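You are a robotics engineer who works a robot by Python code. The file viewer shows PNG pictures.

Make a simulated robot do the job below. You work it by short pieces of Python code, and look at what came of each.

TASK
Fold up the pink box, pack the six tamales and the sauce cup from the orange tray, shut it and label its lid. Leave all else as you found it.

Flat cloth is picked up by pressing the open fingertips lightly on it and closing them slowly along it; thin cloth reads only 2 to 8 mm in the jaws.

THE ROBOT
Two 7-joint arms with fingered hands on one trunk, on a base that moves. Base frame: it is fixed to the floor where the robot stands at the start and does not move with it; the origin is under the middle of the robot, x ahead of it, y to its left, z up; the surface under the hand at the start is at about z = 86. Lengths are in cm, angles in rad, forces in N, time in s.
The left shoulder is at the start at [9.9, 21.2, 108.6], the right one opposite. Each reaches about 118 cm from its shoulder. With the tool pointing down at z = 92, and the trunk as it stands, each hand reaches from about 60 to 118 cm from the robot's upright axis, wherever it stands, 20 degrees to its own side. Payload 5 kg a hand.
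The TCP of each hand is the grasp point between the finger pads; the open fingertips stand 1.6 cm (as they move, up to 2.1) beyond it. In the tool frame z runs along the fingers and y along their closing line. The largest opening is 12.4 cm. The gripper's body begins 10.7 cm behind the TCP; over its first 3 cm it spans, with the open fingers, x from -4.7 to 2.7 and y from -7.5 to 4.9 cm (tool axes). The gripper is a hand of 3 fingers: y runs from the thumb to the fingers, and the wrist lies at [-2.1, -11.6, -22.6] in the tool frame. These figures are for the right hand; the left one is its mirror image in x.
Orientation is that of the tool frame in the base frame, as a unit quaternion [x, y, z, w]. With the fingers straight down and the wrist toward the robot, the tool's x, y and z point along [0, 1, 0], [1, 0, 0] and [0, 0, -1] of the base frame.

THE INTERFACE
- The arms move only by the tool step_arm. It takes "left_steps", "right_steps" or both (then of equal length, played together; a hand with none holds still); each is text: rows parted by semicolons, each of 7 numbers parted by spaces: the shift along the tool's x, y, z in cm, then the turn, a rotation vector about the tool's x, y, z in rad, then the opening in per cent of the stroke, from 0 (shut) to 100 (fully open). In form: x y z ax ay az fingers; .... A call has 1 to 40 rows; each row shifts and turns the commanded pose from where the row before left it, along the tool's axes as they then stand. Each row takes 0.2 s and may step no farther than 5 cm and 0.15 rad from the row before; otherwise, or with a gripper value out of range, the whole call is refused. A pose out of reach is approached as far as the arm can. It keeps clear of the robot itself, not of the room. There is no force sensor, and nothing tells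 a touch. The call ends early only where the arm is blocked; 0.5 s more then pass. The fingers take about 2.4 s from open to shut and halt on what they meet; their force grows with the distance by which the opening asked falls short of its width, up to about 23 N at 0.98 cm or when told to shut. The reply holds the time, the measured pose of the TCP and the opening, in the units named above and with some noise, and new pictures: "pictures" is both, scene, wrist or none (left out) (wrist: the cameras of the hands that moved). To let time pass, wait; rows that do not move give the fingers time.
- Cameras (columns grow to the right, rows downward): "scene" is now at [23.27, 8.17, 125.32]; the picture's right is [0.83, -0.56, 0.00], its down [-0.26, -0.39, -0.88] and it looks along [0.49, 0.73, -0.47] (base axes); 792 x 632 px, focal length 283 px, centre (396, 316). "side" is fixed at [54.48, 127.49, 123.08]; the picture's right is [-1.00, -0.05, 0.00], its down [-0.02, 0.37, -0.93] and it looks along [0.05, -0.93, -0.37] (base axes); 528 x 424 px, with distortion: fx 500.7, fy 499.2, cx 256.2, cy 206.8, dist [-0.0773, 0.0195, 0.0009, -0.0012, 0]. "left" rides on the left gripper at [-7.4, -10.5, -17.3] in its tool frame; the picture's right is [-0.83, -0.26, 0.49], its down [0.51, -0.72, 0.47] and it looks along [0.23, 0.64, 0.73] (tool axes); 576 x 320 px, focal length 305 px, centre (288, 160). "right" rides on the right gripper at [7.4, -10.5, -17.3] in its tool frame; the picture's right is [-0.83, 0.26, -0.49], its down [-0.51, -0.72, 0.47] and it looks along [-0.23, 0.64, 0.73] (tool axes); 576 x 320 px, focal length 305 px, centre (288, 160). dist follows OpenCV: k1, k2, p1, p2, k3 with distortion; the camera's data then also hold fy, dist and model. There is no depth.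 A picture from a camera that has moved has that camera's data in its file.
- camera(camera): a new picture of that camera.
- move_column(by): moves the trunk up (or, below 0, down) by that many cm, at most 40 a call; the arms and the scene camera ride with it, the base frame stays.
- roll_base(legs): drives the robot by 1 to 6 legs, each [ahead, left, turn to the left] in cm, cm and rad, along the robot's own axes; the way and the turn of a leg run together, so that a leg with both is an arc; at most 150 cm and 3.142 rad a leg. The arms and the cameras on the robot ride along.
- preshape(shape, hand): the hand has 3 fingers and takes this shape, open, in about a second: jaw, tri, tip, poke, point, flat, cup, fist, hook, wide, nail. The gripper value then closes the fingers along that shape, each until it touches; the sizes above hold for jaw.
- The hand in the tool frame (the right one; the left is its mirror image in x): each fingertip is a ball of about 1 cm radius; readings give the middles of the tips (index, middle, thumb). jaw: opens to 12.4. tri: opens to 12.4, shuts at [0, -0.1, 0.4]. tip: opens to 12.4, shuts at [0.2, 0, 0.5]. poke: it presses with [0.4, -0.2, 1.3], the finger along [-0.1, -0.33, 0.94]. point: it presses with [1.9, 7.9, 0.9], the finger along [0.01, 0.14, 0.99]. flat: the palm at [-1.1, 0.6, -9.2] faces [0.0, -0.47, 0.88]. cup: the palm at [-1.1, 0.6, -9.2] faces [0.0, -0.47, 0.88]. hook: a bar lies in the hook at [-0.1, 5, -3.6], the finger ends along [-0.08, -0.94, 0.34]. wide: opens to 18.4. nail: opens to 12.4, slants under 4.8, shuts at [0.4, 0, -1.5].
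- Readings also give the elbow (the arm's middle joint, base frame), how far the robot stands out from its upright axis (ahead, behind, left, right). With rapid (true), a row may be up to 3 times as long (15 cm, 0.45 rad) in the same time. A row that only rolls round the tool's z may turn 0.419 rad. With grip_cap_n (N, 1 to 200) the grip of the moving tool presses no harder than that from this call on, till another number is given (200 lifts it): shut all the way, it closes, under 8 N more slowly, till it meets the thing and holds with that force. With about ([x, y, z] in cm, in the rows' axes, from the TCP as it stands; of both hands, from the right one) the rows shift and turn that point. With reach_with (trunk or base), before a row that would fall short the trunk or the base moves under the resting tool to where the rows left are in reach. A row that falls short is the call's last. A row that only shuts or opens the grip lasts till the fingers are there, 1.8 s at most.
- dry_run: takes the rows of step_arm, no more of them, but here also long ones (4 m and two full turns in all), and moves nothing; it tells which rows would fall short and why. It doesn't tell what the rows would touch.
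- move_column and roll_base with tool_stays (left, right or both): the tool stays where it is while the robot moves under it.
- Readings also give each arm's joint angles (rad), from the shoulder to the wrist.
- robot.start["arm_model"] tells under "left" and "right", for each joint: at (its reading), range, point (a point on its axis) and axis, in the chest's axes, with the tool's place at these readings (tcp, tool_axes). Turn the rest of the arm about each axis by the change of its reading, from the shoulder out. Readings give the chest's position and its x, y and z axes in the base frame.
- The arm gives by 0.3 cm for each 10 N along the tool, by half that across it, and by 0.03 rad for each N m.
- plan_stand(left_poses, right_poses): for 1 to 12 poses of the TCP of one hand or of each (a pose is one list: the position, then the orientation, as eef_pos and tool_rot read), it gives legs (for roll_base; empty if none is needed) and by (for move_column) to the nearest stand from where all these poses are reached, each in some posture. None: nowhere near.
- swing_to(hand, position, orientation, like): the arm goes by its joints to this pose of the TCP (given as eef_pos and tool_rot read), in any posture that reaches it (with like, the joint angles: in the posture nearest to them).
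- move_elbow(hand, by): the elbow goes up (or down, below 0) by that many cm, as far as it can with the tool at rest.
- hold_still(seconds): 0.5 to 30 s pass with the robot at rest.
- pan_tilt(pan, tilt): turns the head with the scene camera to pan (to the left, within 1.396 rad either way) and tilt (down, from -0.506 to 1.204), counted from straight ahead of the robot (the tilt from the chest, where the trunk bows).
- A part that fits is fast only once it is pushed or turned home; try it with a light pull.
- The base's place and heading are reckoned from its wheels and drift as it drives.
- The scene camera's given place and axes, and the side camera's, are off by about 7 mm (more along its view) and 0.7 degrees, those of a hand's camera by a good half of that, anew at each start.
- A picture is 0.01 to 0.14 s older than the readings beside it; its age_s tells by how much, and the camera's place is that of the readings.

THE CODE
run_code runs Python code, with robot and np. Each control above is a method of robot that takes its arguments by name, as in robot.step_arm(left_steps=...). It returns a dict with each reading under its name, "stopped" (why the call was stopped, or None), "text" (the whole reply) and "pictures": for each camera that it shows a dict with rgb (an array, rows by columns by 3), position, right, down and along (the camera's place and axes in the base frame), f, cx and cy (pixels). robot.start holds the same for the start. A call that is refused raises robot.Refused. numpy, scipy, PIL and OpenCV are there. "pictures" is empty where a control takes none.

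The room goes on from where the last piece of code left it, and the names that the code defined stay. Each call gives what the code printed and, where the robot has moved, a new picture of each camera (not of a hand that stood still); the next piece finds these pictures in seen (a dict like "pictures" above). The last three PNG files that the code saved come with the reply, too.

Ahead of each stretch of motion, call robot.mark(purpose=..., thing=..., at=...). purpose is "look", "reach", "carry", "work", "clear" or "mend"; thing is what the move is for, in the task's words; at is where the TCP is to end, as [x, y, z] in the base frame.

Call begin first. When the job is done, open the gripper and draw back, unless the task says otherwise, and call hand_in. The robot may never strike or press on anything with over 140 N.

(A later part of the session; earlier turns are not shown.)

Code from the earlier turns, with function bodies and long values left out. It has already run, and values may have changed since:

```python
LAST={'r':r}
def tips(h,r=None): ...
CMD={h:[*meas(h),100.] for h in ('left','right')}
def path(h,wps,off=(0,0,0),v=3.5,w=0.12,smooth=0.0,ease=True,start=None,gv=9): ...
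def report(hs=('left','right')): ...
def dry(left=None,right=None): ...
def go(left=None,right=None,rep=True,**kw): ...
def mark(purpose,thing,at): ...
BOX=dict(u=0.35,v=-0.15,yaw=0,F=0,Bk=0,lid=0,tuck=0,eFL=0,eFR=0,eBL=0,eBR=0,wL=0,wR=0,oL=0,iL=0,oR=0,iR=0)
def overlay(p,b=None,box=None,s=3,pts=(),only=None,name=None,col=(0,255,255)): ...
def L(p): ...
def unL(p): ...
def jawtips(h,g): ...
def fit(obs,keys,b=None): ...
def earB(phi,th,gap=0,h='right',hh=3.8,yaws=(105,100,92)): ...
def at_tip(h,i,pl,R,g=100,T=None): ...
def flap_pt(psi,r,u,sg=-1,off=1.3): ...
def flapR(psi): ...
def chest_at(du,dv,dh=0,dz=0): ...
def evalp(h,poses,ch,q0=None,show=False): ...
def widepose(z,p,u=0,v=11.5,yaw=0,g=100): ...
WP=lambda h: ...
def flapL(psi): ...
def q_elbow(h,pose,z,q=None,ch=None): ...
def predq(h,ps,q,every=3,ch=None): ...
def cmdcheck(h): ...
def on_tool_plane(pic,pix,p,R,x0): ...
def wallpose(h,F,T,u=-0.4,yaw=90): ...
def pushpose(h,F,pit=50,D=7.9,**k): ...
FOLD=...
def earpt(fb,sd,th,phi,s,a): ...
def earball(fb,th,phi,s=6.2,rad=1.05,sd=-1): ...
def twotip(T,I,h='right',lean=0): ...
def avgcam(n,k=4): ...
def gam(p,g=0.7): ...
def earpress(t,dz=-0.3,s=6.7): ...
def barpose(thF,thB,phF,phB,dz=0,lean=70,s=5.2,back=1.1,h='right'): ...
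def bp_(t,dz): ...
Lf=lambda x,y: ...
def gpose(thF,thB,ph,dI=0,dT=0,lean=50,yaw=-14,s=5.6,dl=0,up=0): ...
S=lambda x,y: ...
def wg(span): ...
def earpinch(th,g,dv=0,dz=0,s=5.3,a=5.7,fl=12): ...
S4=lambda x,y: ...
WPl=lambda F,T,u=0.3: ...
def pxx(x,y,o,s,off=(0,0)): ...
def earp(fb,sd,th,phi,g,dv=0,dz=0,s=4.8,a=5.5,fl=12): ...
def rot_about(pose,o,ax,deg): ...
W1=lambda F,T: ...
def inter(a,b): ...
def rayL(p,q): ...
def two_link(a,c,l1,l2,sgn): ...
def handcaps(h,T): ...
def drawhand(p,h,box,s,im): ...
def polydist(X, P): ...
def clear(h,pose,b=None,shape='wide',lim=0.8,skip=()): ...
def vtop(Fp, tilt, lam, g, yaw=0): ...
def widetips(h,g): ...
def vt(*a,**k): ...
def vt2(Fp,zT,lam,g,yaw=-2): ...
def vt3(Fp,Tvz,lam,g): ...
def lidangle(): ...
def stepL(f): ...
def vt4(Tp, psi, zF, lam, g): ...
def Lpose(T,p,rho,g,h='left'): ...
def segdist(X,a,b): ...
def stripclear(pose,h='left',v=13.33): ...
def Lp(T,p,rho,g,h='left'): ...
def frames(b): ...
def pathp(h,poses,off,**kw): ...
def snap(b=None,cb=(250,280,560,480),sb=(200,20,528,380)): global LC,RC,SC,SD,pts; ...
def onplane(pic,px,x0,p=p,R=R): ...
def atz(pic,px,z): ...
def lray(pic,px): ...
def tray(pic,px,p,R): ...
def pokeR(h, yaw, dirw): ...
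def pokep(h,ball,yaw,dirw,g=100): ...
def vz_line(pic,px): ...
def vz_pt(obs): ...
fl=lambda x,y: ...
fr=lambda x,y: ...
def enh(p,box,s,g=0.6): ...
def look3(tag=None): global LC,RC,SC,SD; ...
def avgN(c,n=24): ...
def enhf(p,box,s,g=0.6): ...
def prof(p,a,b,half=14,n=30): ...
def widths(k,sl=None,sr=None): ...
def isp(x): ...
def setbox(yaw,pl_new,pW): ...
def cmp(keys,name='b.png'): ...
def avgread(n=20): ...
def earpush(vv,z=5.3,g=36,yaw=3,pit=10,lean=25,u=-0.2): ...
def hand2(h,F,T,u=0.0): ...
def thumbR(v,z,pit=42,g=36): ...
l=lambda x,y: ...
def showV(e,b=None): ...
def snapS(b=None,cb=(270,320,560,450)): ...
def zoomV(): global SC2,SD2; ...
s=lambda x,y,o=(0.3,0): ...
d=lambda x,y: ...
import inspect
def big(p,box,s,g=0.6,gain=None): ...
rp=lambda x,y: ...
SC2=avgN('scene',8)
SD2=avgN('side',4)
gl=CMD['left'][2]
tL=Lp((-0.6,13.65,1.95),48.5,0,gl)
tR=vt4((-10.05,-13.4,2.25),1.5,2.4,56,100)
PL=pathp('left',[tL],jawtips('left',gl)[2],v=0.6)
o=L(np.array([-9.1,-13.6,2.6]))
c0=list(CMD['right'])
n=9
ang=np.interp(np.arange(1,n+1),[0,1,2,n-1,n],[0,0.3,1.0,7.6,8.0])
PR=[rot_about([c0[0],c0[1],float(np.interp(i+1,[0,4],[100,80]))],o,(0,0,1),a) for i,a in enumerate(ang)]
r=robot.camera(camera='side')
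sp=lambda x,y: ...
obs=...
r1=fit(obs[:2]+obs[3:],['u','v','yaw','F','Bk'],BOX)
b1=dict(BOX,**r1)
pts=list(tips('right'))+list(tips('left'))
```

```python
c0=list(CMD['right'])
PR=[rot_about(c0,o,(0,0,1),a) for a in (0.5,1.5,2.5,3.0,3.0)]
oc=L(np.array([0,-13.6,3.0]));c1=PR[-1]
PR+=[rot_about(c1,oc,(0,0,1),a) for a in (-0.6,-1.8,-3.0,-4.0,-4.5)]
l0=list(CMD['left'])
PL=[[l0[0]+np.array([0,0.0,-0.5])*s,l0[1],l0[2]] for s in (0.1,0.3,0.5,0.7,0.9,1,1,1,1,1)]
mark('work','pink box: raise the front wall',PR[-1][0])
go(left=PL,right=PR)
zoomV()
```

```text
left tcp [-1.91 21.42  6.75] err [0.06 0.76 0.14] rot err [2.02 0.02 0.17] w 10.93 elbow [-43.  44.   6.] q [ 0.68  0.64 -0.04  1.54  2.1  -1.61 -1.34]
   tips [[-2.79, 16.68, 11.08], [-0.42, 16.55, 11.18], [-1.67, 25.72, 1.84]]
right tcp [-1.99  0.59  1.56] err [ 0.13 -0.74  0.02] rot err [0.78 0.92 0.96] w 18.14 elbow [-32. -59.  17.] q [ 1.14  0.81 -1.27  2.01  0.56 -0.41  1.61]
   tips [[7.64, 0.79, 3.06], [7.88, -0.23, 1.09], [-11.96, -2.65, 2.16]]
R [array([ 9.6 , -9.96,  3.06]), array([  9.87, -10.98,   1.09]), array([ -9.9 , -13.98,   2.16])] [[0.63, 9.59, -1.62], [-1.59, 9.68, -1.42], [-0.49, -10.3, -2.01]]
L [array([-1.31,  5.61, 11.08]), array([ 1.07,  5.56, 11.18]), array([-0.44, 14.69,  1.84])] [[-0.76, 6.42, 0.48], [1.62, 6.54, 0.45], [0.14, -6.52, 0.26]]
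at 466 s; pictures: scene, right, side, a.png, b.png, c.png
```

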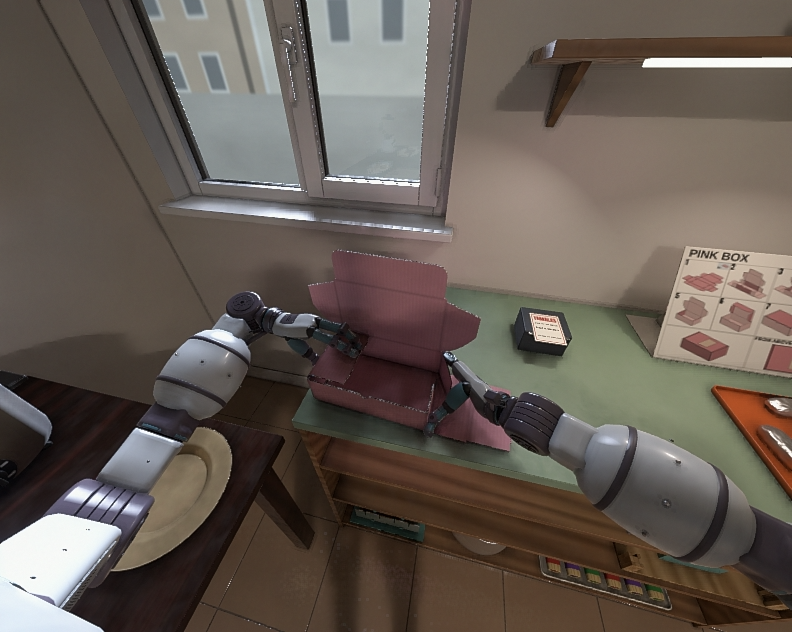

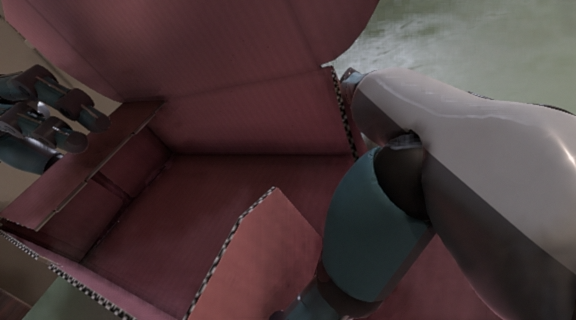

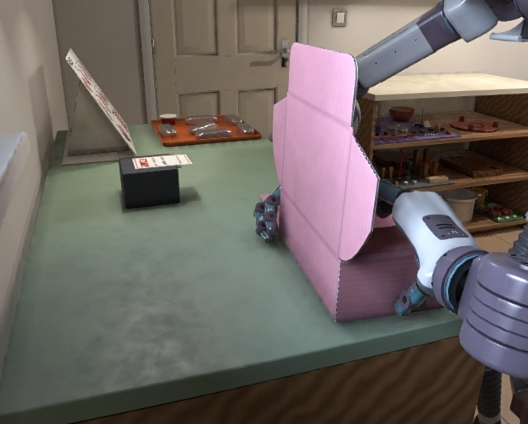

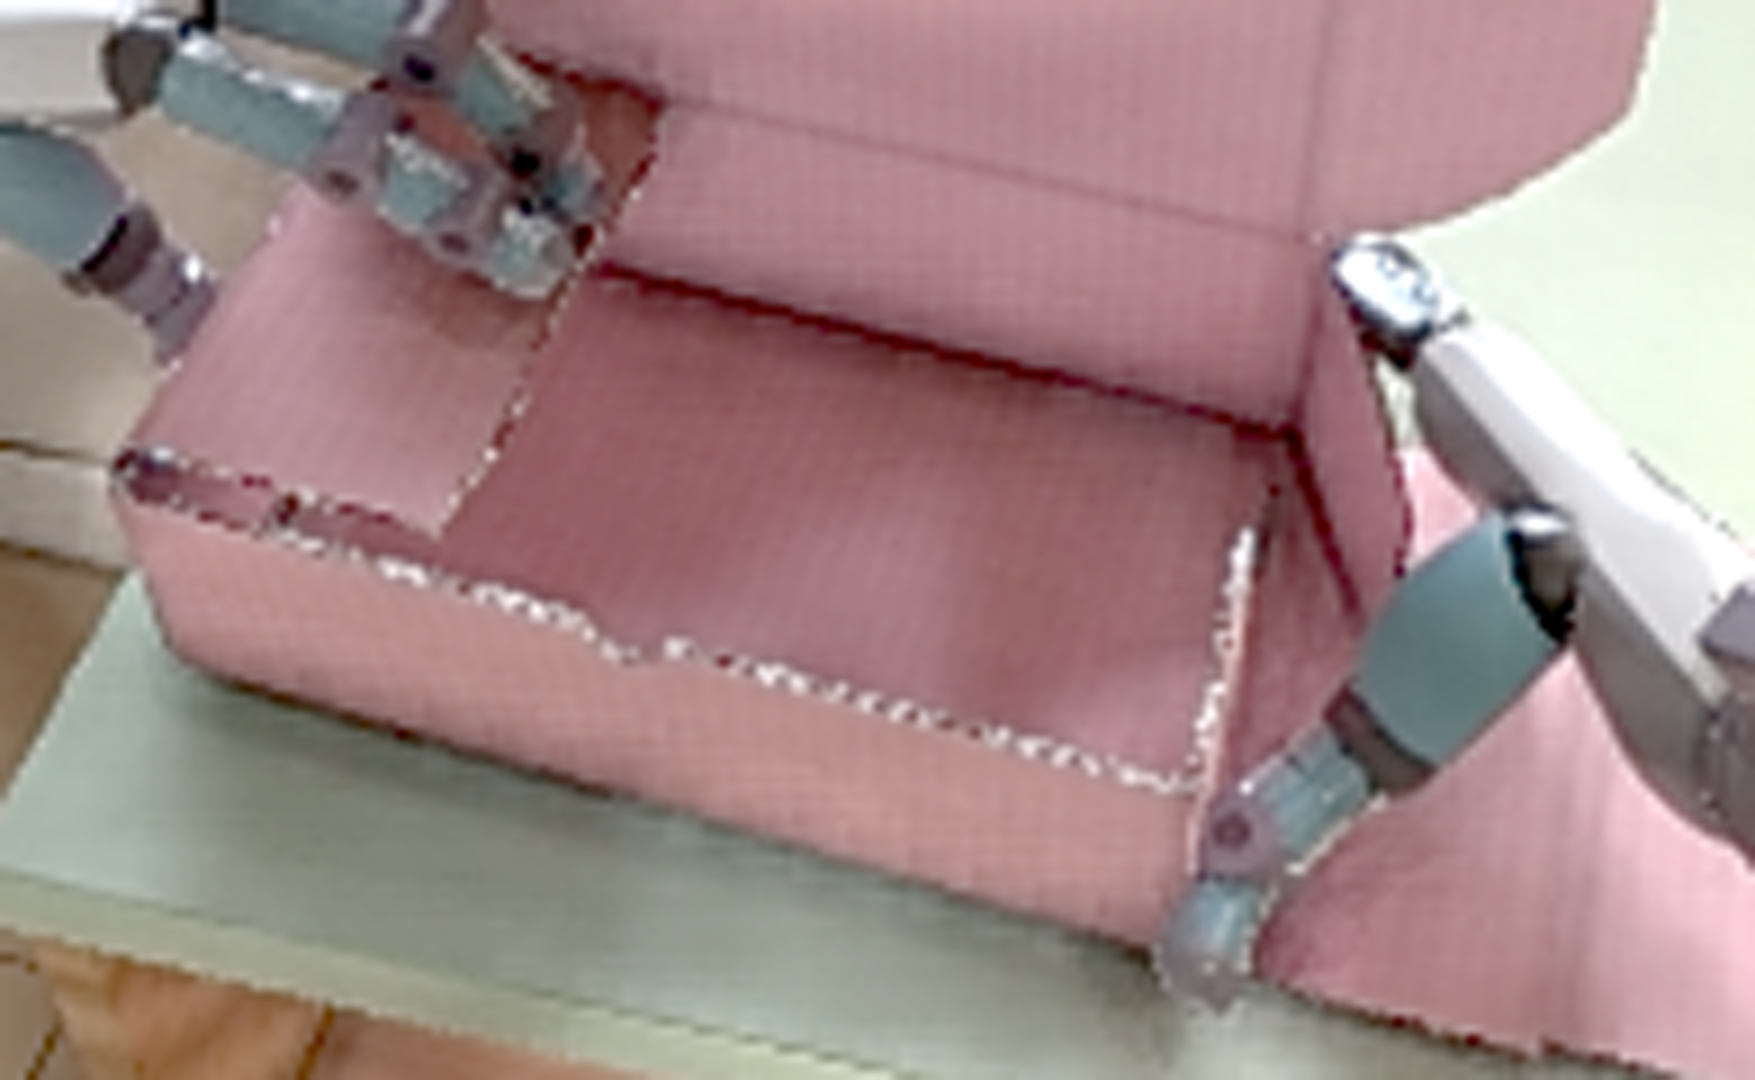

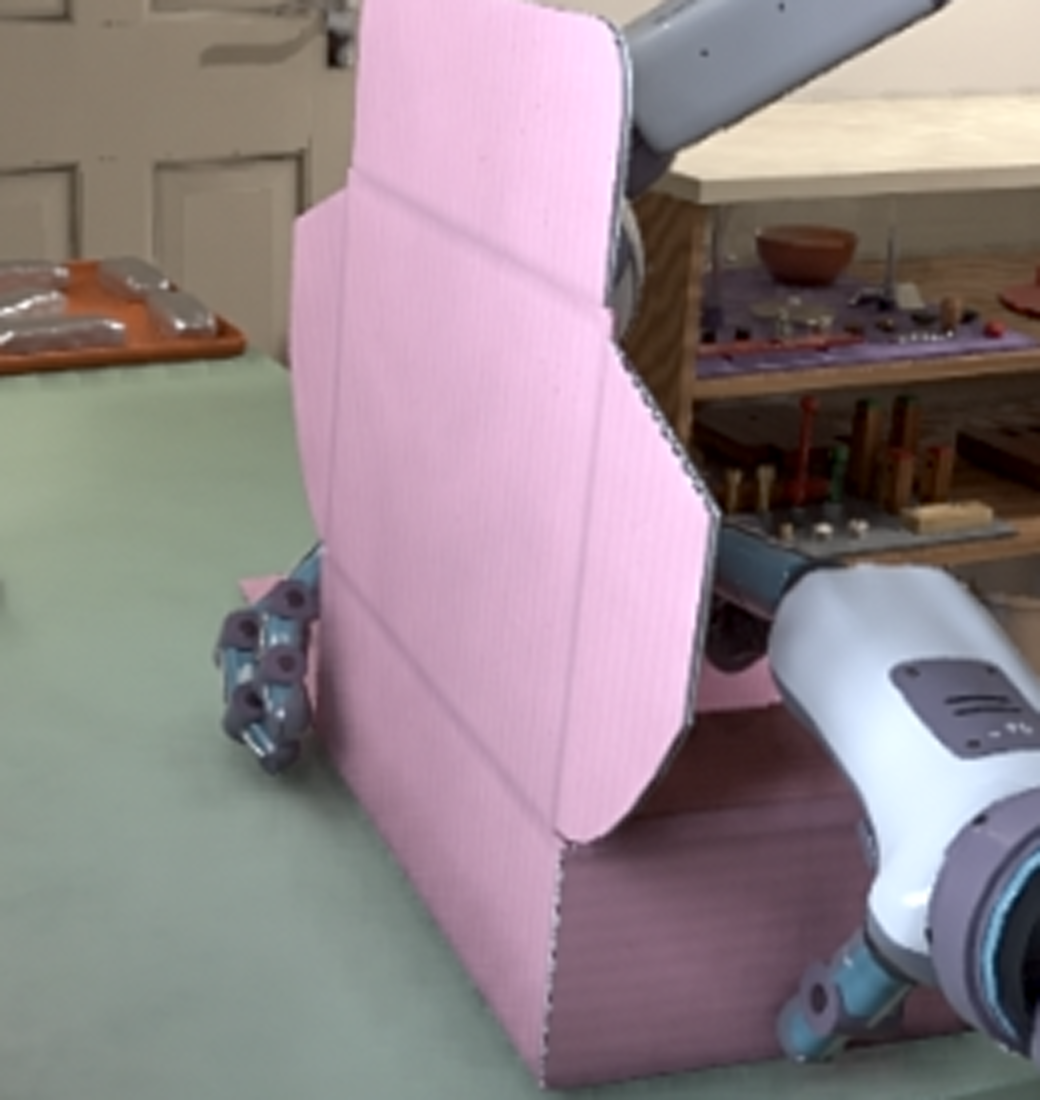

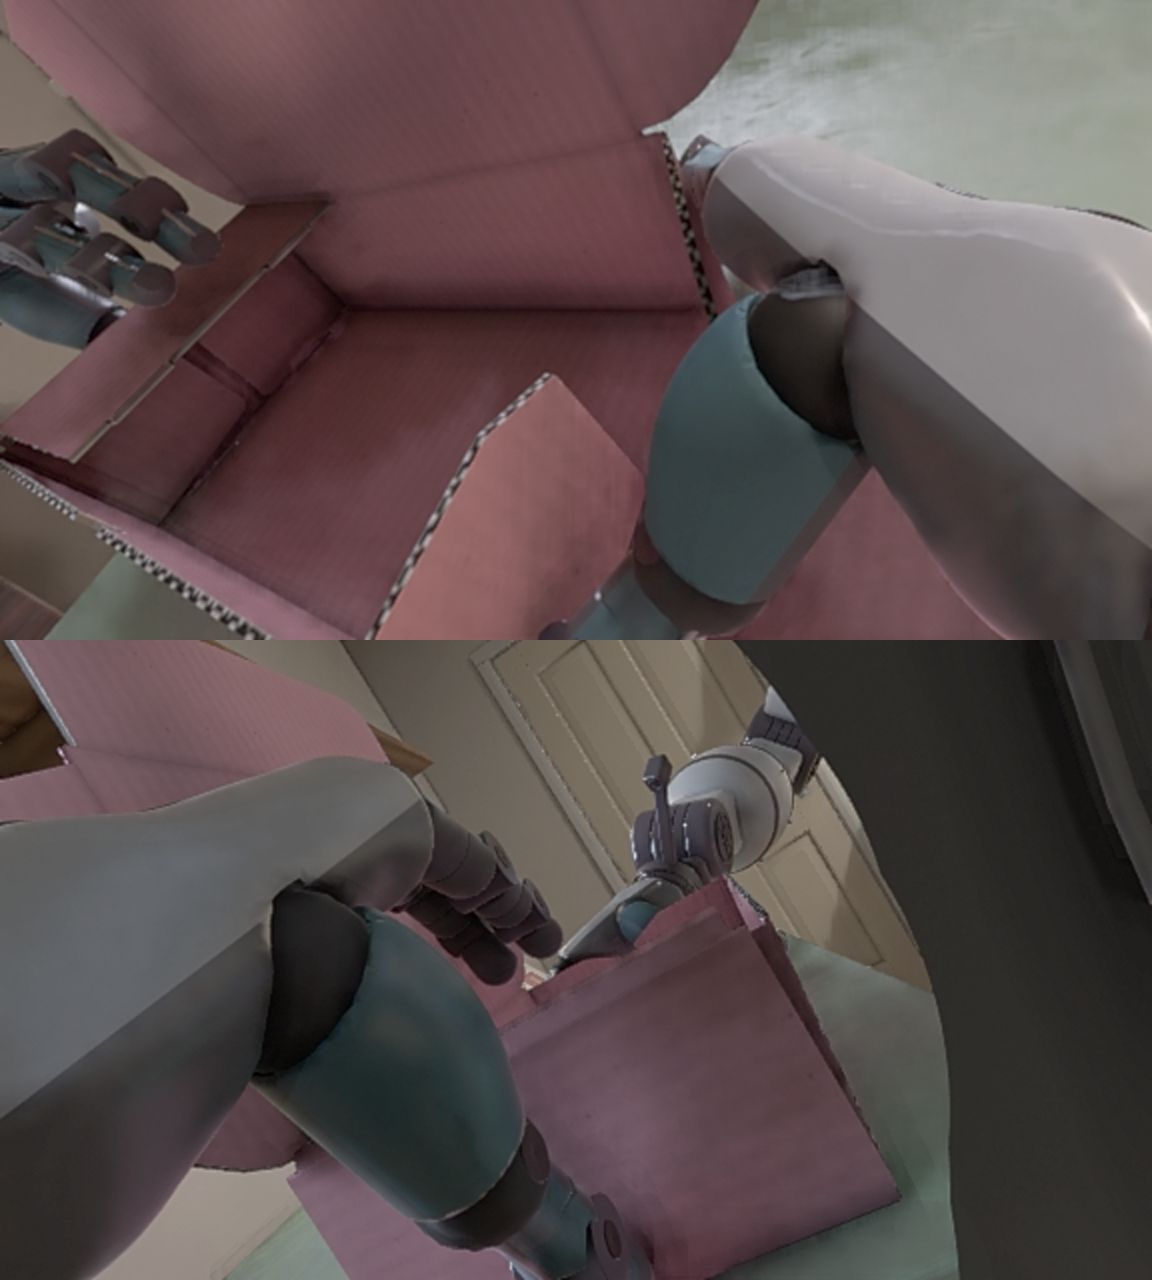

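```python
def foldF(phi,r=6.3,h=(13.3,8.85)):
    a=np.radians(phi);return (h[0]-r*np.cos(a)-1.15*np.sin(a),h[1]-r*np.sin(a)+1.15*np.cos(a))
def foldL(F,T,u=-0.6):
    d=np.array(T)-np.array(F);D=np.linalg.norm(d);pit=np.degrees(np.arctan2(-d[1],d[0]));g=float(np.clip((D-2.1)/12.3*100,0,100))
    return Lp((u,T[0],T[1]),pit,0,g)
print([unL(CMD['left'][0]+CMD['left'][1]@t).round(2) for t in jawtips('left',CMD['left'][2])])
way=[foldL((6.0,10.0),(13.7,1.5))]+[foldL(foldF(p),T) for p,T in ((10,(13.75,1.55)),(25,(13.8,1.7)),(40,(13.85,1.85)))]
for w_ in way: print(round(w_[2]),[unL(w_[0]+w_[1]@t).round(1).tolist() for t in jawtips('left',w_[2])])
PL=path('left',way,v=1.2,w=0.06,gv=6)
print(len(PL));dry(left=PL)
mark('work','pink box: fold the left inner wall over the ears',way[-1][0])
go(left=PL);report(('right',))
zoomV()
```

```text
[array([-1.42,  4.99, 11.09]), array([ 0.95,  4.99, 11.09]), array([-0.6 , 13.65,  1.45])]
76 [[-1.4, 5.9, 9.9], [1.0, 5.9, 9.9], [-0.6, 13.7, 1.5]]
65 [[-1.4, 6.8, 8.8], [1.0, 6.8, 8.8], [-0.6, 13.8, 1.6]]
54 [[-1.4, 7.0, 7.2], [1.0, 7.0, 7.2], [-0.6, 13.8, 1.7]]
42 [[-1.4, 7.7, 5.6], [1.0, 7.7, 5.6], [-0.6, 13.8, 1.9]]
11
left 11 every row is in reach
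left fingertips at the last pose, as now bent (base frame): [[41.3, 62.6, 93.1], [43.6, 63.2, 93.2], [38.9, 73.5, 86.4]]
left tcp [-1.82 22.3   4.65] err [0.11 0.3  0.52] rot err [ 0.9  -0.49 -0.  ] w 10.53 elbow [-42.  47.   9.] q [ 0.7   0.71 -0.11  1.62  1.92 -1.58 -1.3 ]
   tips [[-2.84, 16.96, 7.24], [-0.44, 16.58, 7.54], [-1.45, 26.8, 1.36]]
right tcp [-2.12  0.98  1.53] err [-0.   -0.34 -0.01] rot err [0.4  0.42 0.74] w 17.92 elbow [-33. -59.  16.] q [ 1.12  0.8  -1.25  2.01  0.53 -0.43  1.62]
   tips [[7.48, 1.11, 3.28], [7.75, 0.12, 1.15], [-11.85, -1.86, 2.25]]
R [array([ 9.43, -9.64,  3.28]), array([  9.73, -10.63,   1.15]), array([ -9.8 , -13.18,   2.25])] [[0.75, 9.57, -1.75], [-1.59, 9.68, -1.42], [-0.16, -9.99, -1.84]]
L [array([-1.36,  5.89,  7.24]), array([1.05, 5.58, 7.54]), array([-0.27, 15.77,  1.36])] [[-0.84, 5.94, 0.56], [1.58, 6.35, 0.48], [0.21, -5.56, 0.49]]
at 469 s; pictures: scene, right, left, side, a.png, b.png, c.png
```

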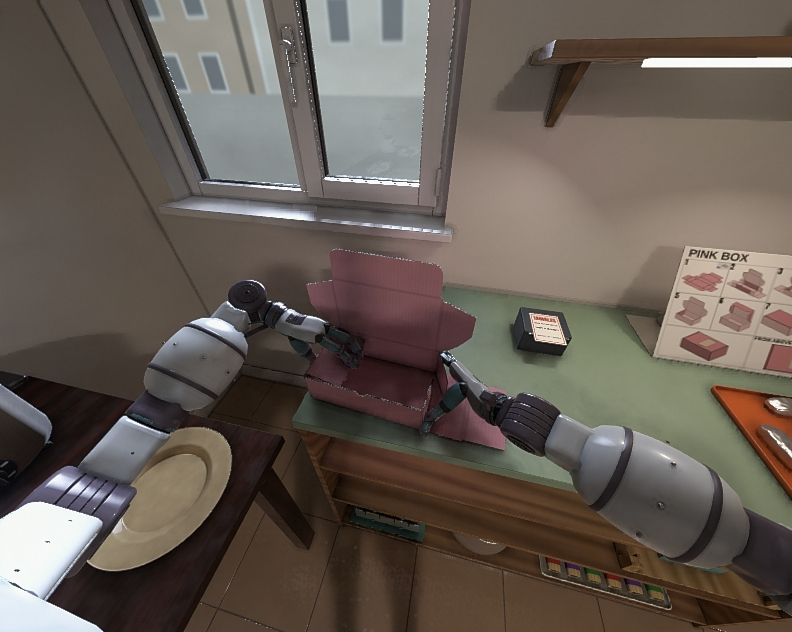

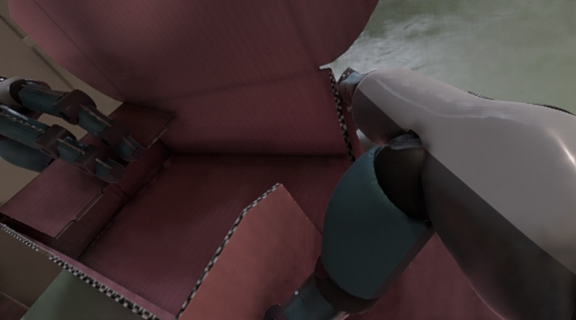

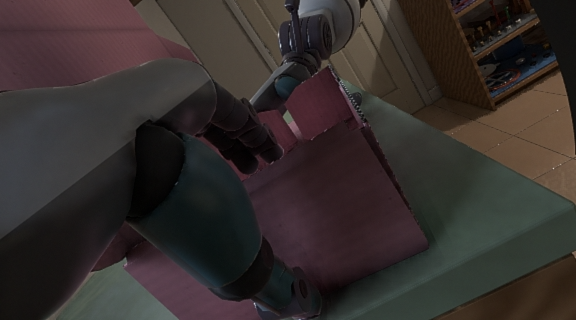

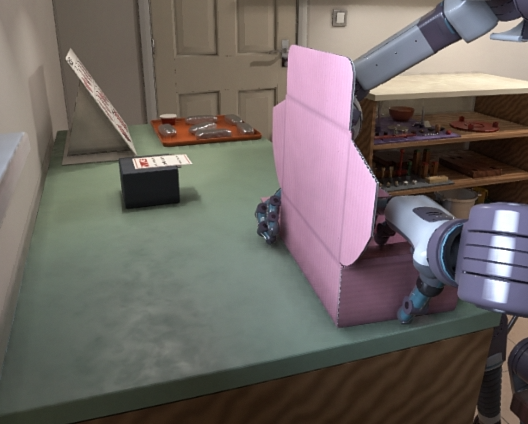

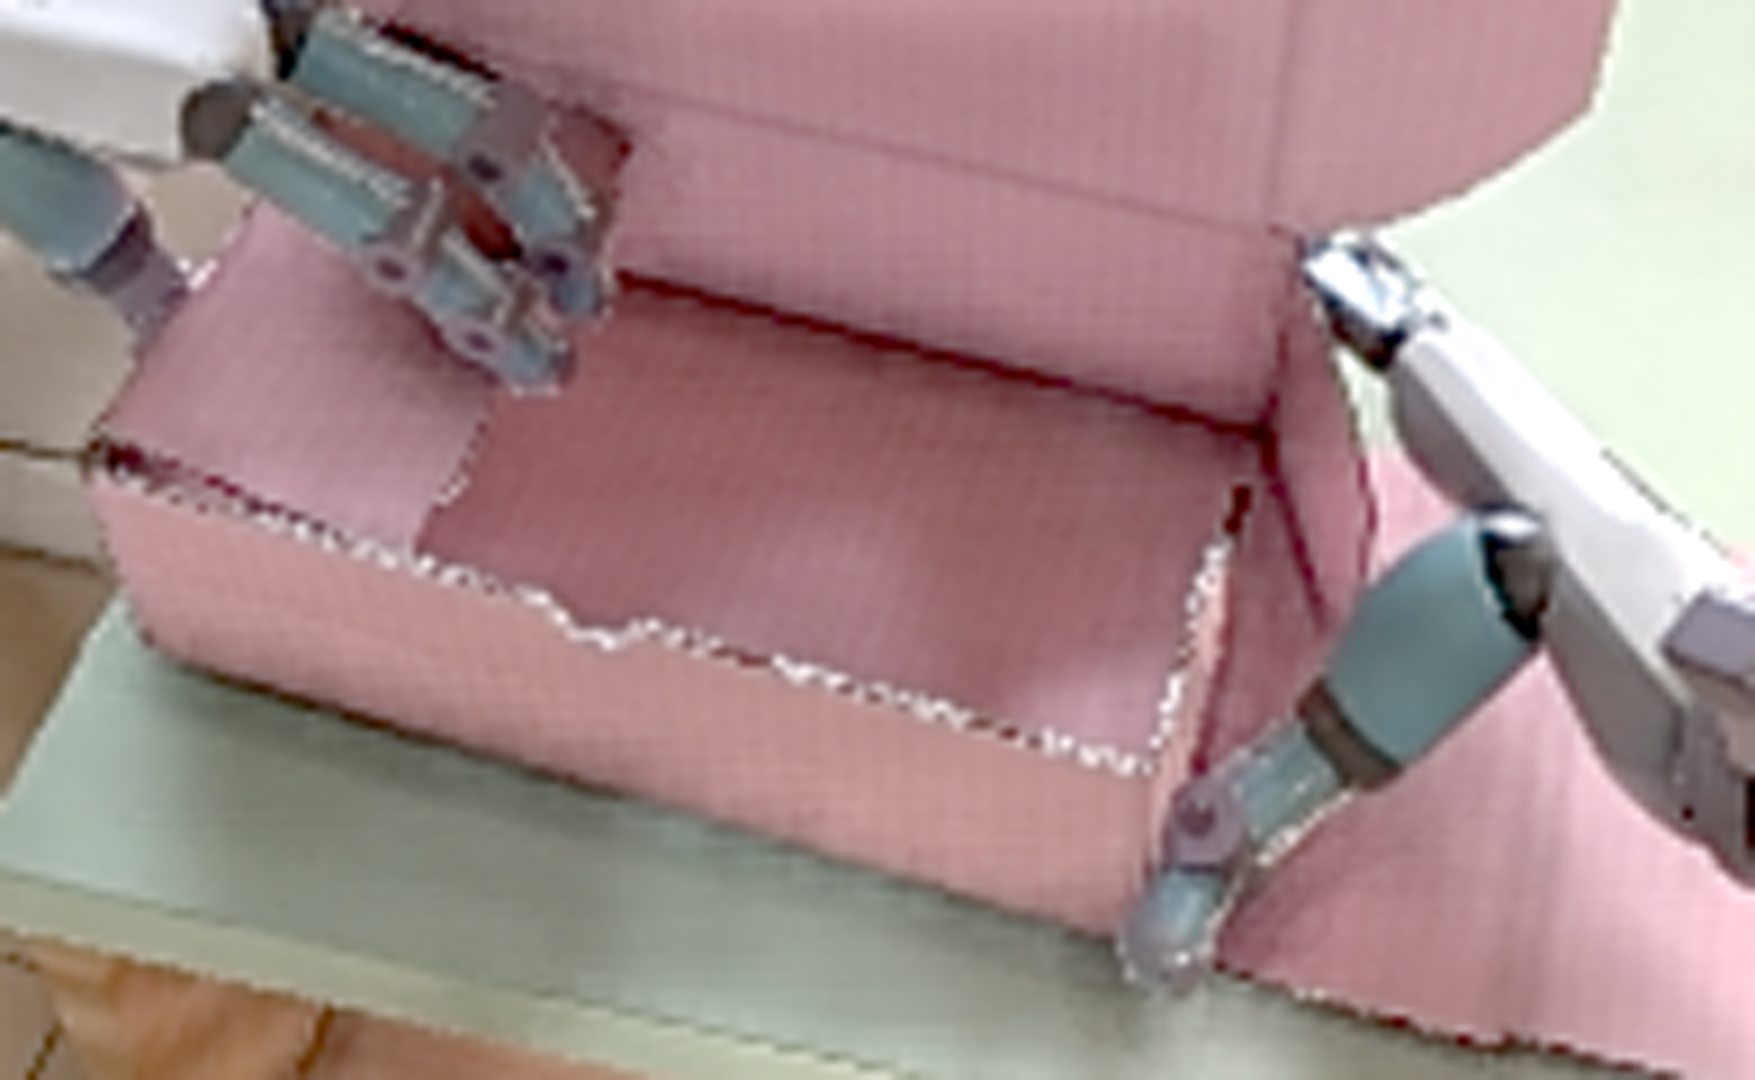

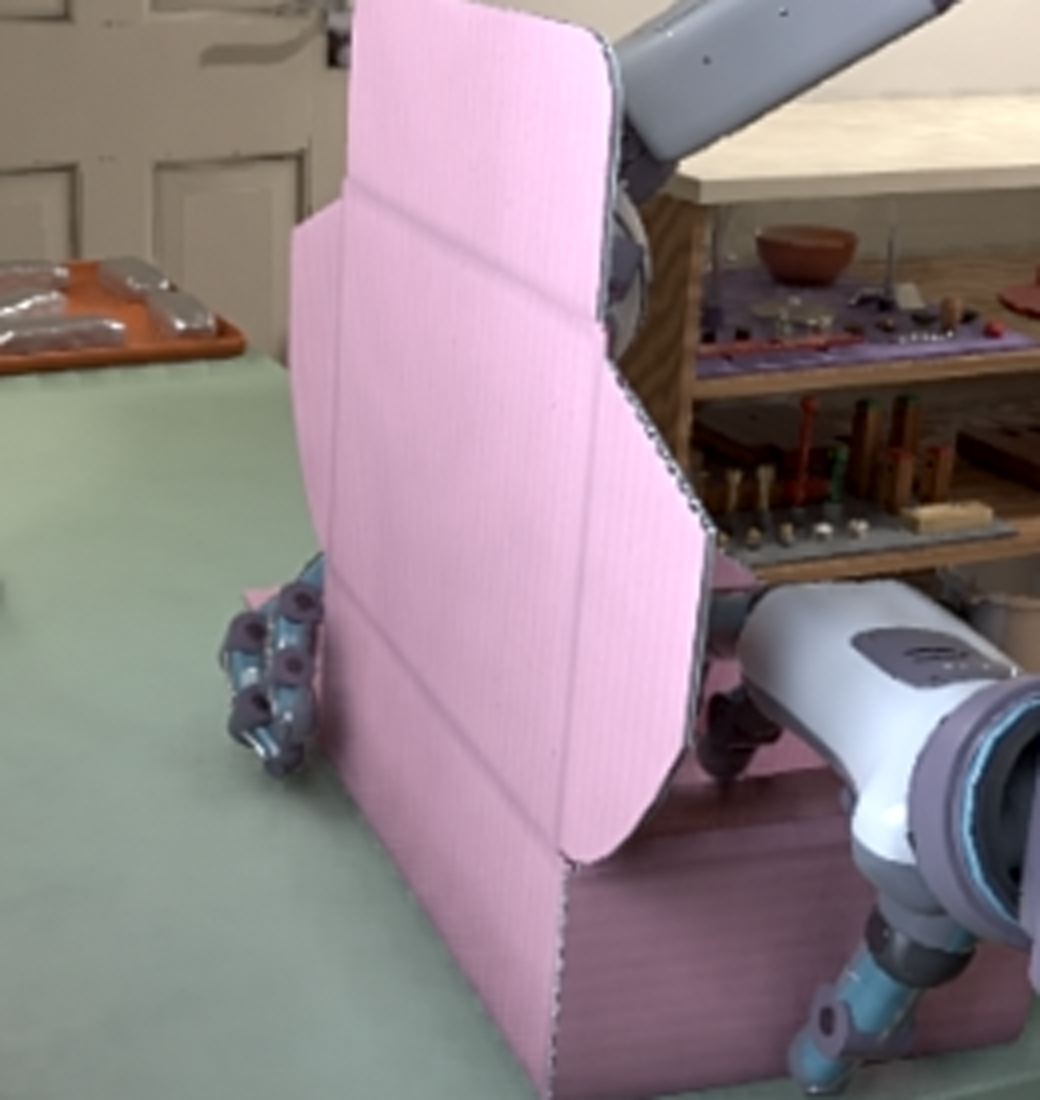

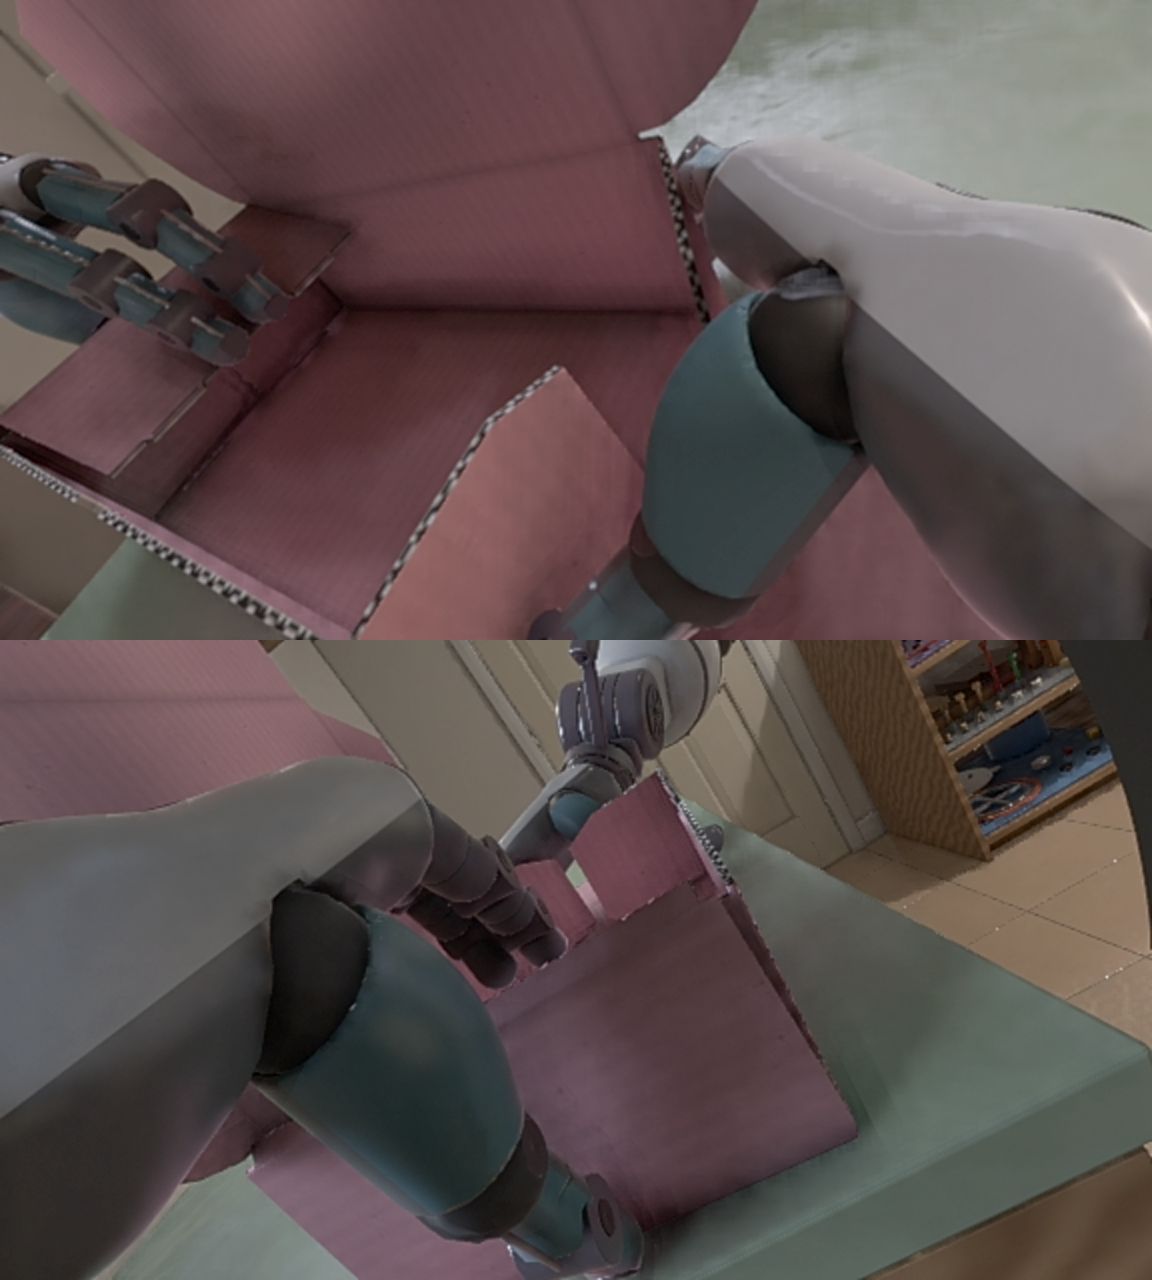

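```python
print(FOLD)
import linecache
ks=[k for k in linecache.cache if not k.startswith('/')];print(len(ks),ks[:5],ks[-5:])
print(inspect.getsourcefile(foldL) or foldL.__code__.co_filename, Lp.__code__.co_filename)
```

```text
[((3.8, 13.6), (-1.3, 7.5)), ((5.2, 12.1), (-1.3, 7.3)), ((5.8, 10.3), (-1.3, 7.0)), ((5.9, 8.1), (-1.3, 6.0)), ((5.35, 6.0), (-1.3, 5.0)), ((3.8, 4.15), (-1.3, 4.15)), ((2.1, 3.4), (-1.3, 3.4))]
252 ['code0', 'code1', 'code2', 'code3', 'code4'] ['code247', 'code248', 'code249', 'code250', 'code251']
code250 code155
at 469 s; pictures: none, as the robot has not moved
```

```python
import re
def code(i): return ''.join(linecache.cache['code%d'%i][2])
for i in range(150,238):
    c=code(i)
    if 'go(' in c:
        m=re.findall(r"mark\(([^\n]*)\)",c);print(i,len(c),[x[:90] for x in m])
```

```text
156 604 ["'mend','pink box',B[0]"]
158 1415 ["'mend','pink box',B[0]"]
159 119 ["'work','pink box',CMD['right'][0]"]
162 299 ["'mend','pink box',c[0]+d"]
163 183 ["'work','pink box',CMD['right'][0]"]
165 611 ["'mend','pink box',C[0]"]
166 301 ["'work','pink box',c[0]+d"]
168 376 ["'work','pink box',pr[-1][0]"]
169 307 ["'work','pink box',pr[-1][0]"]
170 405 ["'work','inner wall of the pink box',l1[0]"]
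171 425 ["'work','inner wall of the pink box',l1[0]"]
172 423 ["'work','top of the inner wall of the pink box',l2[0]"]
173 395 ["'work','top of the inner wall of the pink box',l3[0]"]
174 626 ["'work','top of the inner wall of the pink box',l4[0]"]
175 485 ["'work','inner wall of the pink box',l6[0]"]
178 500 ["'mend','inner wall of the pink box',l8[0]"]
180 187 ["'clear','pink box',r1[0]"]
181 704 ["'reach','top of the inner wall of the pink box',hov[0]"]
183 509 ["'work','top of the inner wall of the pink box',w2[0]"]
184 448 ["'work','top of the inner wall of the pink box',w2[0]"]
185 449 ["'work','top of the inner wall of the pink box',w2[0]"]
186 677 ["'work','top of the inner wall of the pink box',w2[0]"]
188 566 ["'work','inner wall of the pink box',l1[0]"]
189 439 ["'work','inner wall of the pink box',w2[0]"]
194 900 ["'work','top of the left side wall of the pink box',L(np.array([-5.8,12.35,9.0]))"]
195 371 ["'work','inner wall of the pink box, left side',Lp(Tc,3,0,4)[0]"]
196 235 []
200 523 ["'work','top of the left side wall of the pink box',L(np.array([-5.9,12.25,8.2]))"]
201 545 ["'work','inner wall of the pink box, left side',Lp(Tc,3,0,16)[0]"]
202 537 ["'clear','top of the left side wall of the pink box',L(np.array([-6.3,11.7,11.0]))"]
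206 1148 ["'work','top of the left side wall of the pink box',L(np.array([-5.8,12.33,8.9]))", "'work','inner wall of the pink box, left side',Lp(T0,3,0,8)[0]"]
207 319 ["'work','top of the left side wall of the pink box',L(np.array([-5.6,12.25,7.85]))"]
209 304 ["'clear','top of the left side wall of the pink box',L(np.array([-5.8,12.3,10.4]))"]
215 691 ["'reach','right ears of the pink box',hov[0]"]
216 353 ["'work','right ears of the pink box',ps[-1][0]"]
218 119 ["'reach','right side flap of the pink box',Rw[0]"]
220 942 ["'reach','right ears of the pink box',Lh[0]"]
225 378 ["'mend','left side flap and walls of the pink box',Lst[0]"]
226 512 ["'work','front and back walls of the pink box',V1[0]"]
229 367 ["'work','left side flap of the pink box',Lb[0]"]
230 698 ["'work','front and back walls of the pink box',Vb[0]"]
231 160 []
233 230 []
at 469 s; pictures: none, as the robot has not moved
```

```python
BOX.update(v=BOX['v']+0.85,u=BOX['u']+0.05,F=89,Bk=91,oL=89,iL=112,eFL=89,eBL=89)
print([unL(t).round(2) for t in tips('left')])
w0=foldL((5.2,7.9),(14.9,2.0),u=-0.45);print(w0[2])
way=[w0,foldL((6.4,7.4),(14.75,2.3),u=-0.45),foldL(foldF(30,6.6),(14.7,2.6),u=-0.45)]
print([round(w_[2]) for w_ in way])
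PL=[[CMD['left'][0]*0.5+w0[0]*0.5,w0[1],w0[2]],w0]+path('left',way[1:],v=0.8,w=0.05,gv=3.5,start=w0,ease=False)
print(len(PL))
mark('work','pink box: fold the left inner wall over the ears',way[-1][0])
go(left=PL);report(('right',));print(LAST['r']['left_fingertips'],[unL(t).round(2) for t in tips('left')])
```

```text
[array([-1.39,  5.04,  7.24]), array([1.03, 4.73, 7.54]), array([-0.29, 14.92,  1.36])]
75.2310047446177
[75, 62, 53]
9
left tcp [-1.48 23.15  4.75] err [ 0.25  0.27 -0.2 ] rot err [-0.01 -0.17  0.23] w 7.28 elbow [-42.  47.  10.] q [ 0.72  0.74 -0.13  1.63  1.88 -1.59 -1.27]
   tips [[-2.32, 18.96, 6.3], [0.08, 19.06, 6.31], [-1.24, 27.41, 2.09]]
right tcp [-1.93  1.14  1.62] err [ 0.19 -0.19  0.08] rot err [0.33 0.11 0.29] w 17.71 elbow [-33. -59.  16.] q [ 1.11  0.8  -1.24  2.02  0.51 -0.44  1.63]
   tips [[7.67, 1.41, 3.28], [7.94, 0.2, 1.29], [-11.5, -1.49, 2.17]]
[[-0.73, 4.45, 0.54], [1.67, 4.31, 0.46], [0.13, -5.01, 0.42]] [array([-0.93,  7.06,  6.3 ]), array([1.47, 7.23, 6.31]), array([-0.09, 15.53,  2.09])]
at 471 s; pictures: scene, left, side
```

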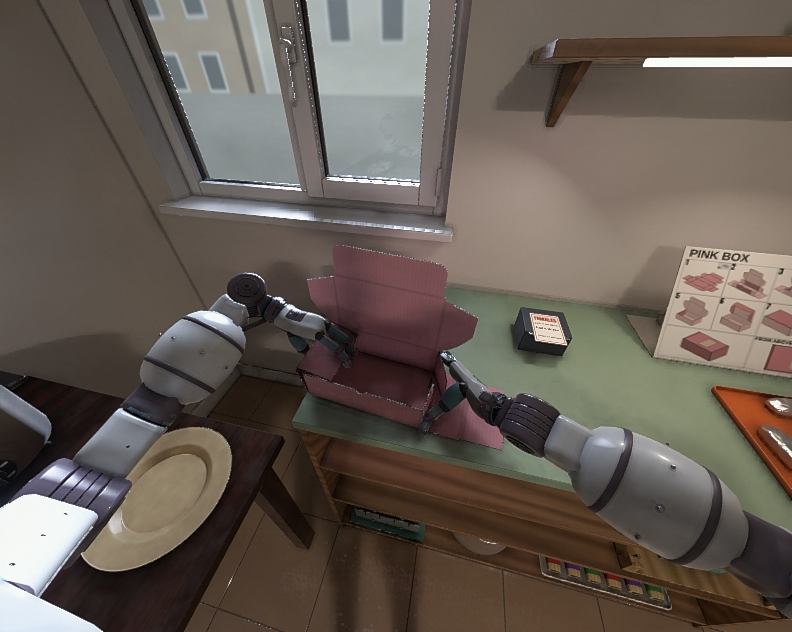

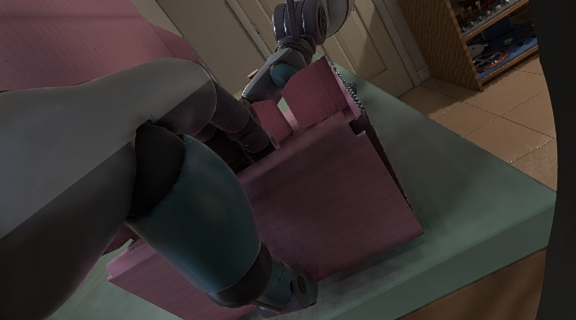

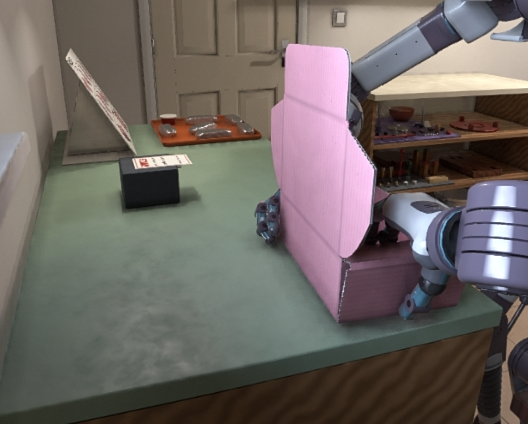

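```python
zoomV()
```

```text
R [array([  9.58, -10.19,   3.28]), array([  9.88, -11.39,   1.29]), array([ -9.5 , -13.66,   2.17])] [[0.75, 9.6, -1.5], [-1.59, 9.68, -1.42], [-0.2, -9.8, -1.68]]
L [array([-0.93,  7.06,  6.3 ]), array([1.47, 7.23, 6.31]), array([-0.09, 15.53,  2.09])] [[-0.73, 4.45, 0.54], [1.67, 4.31, 0.46], [0.13, -5.01, 0.42]]
at 471 s; pictures: a.png, b.png, c.png
```

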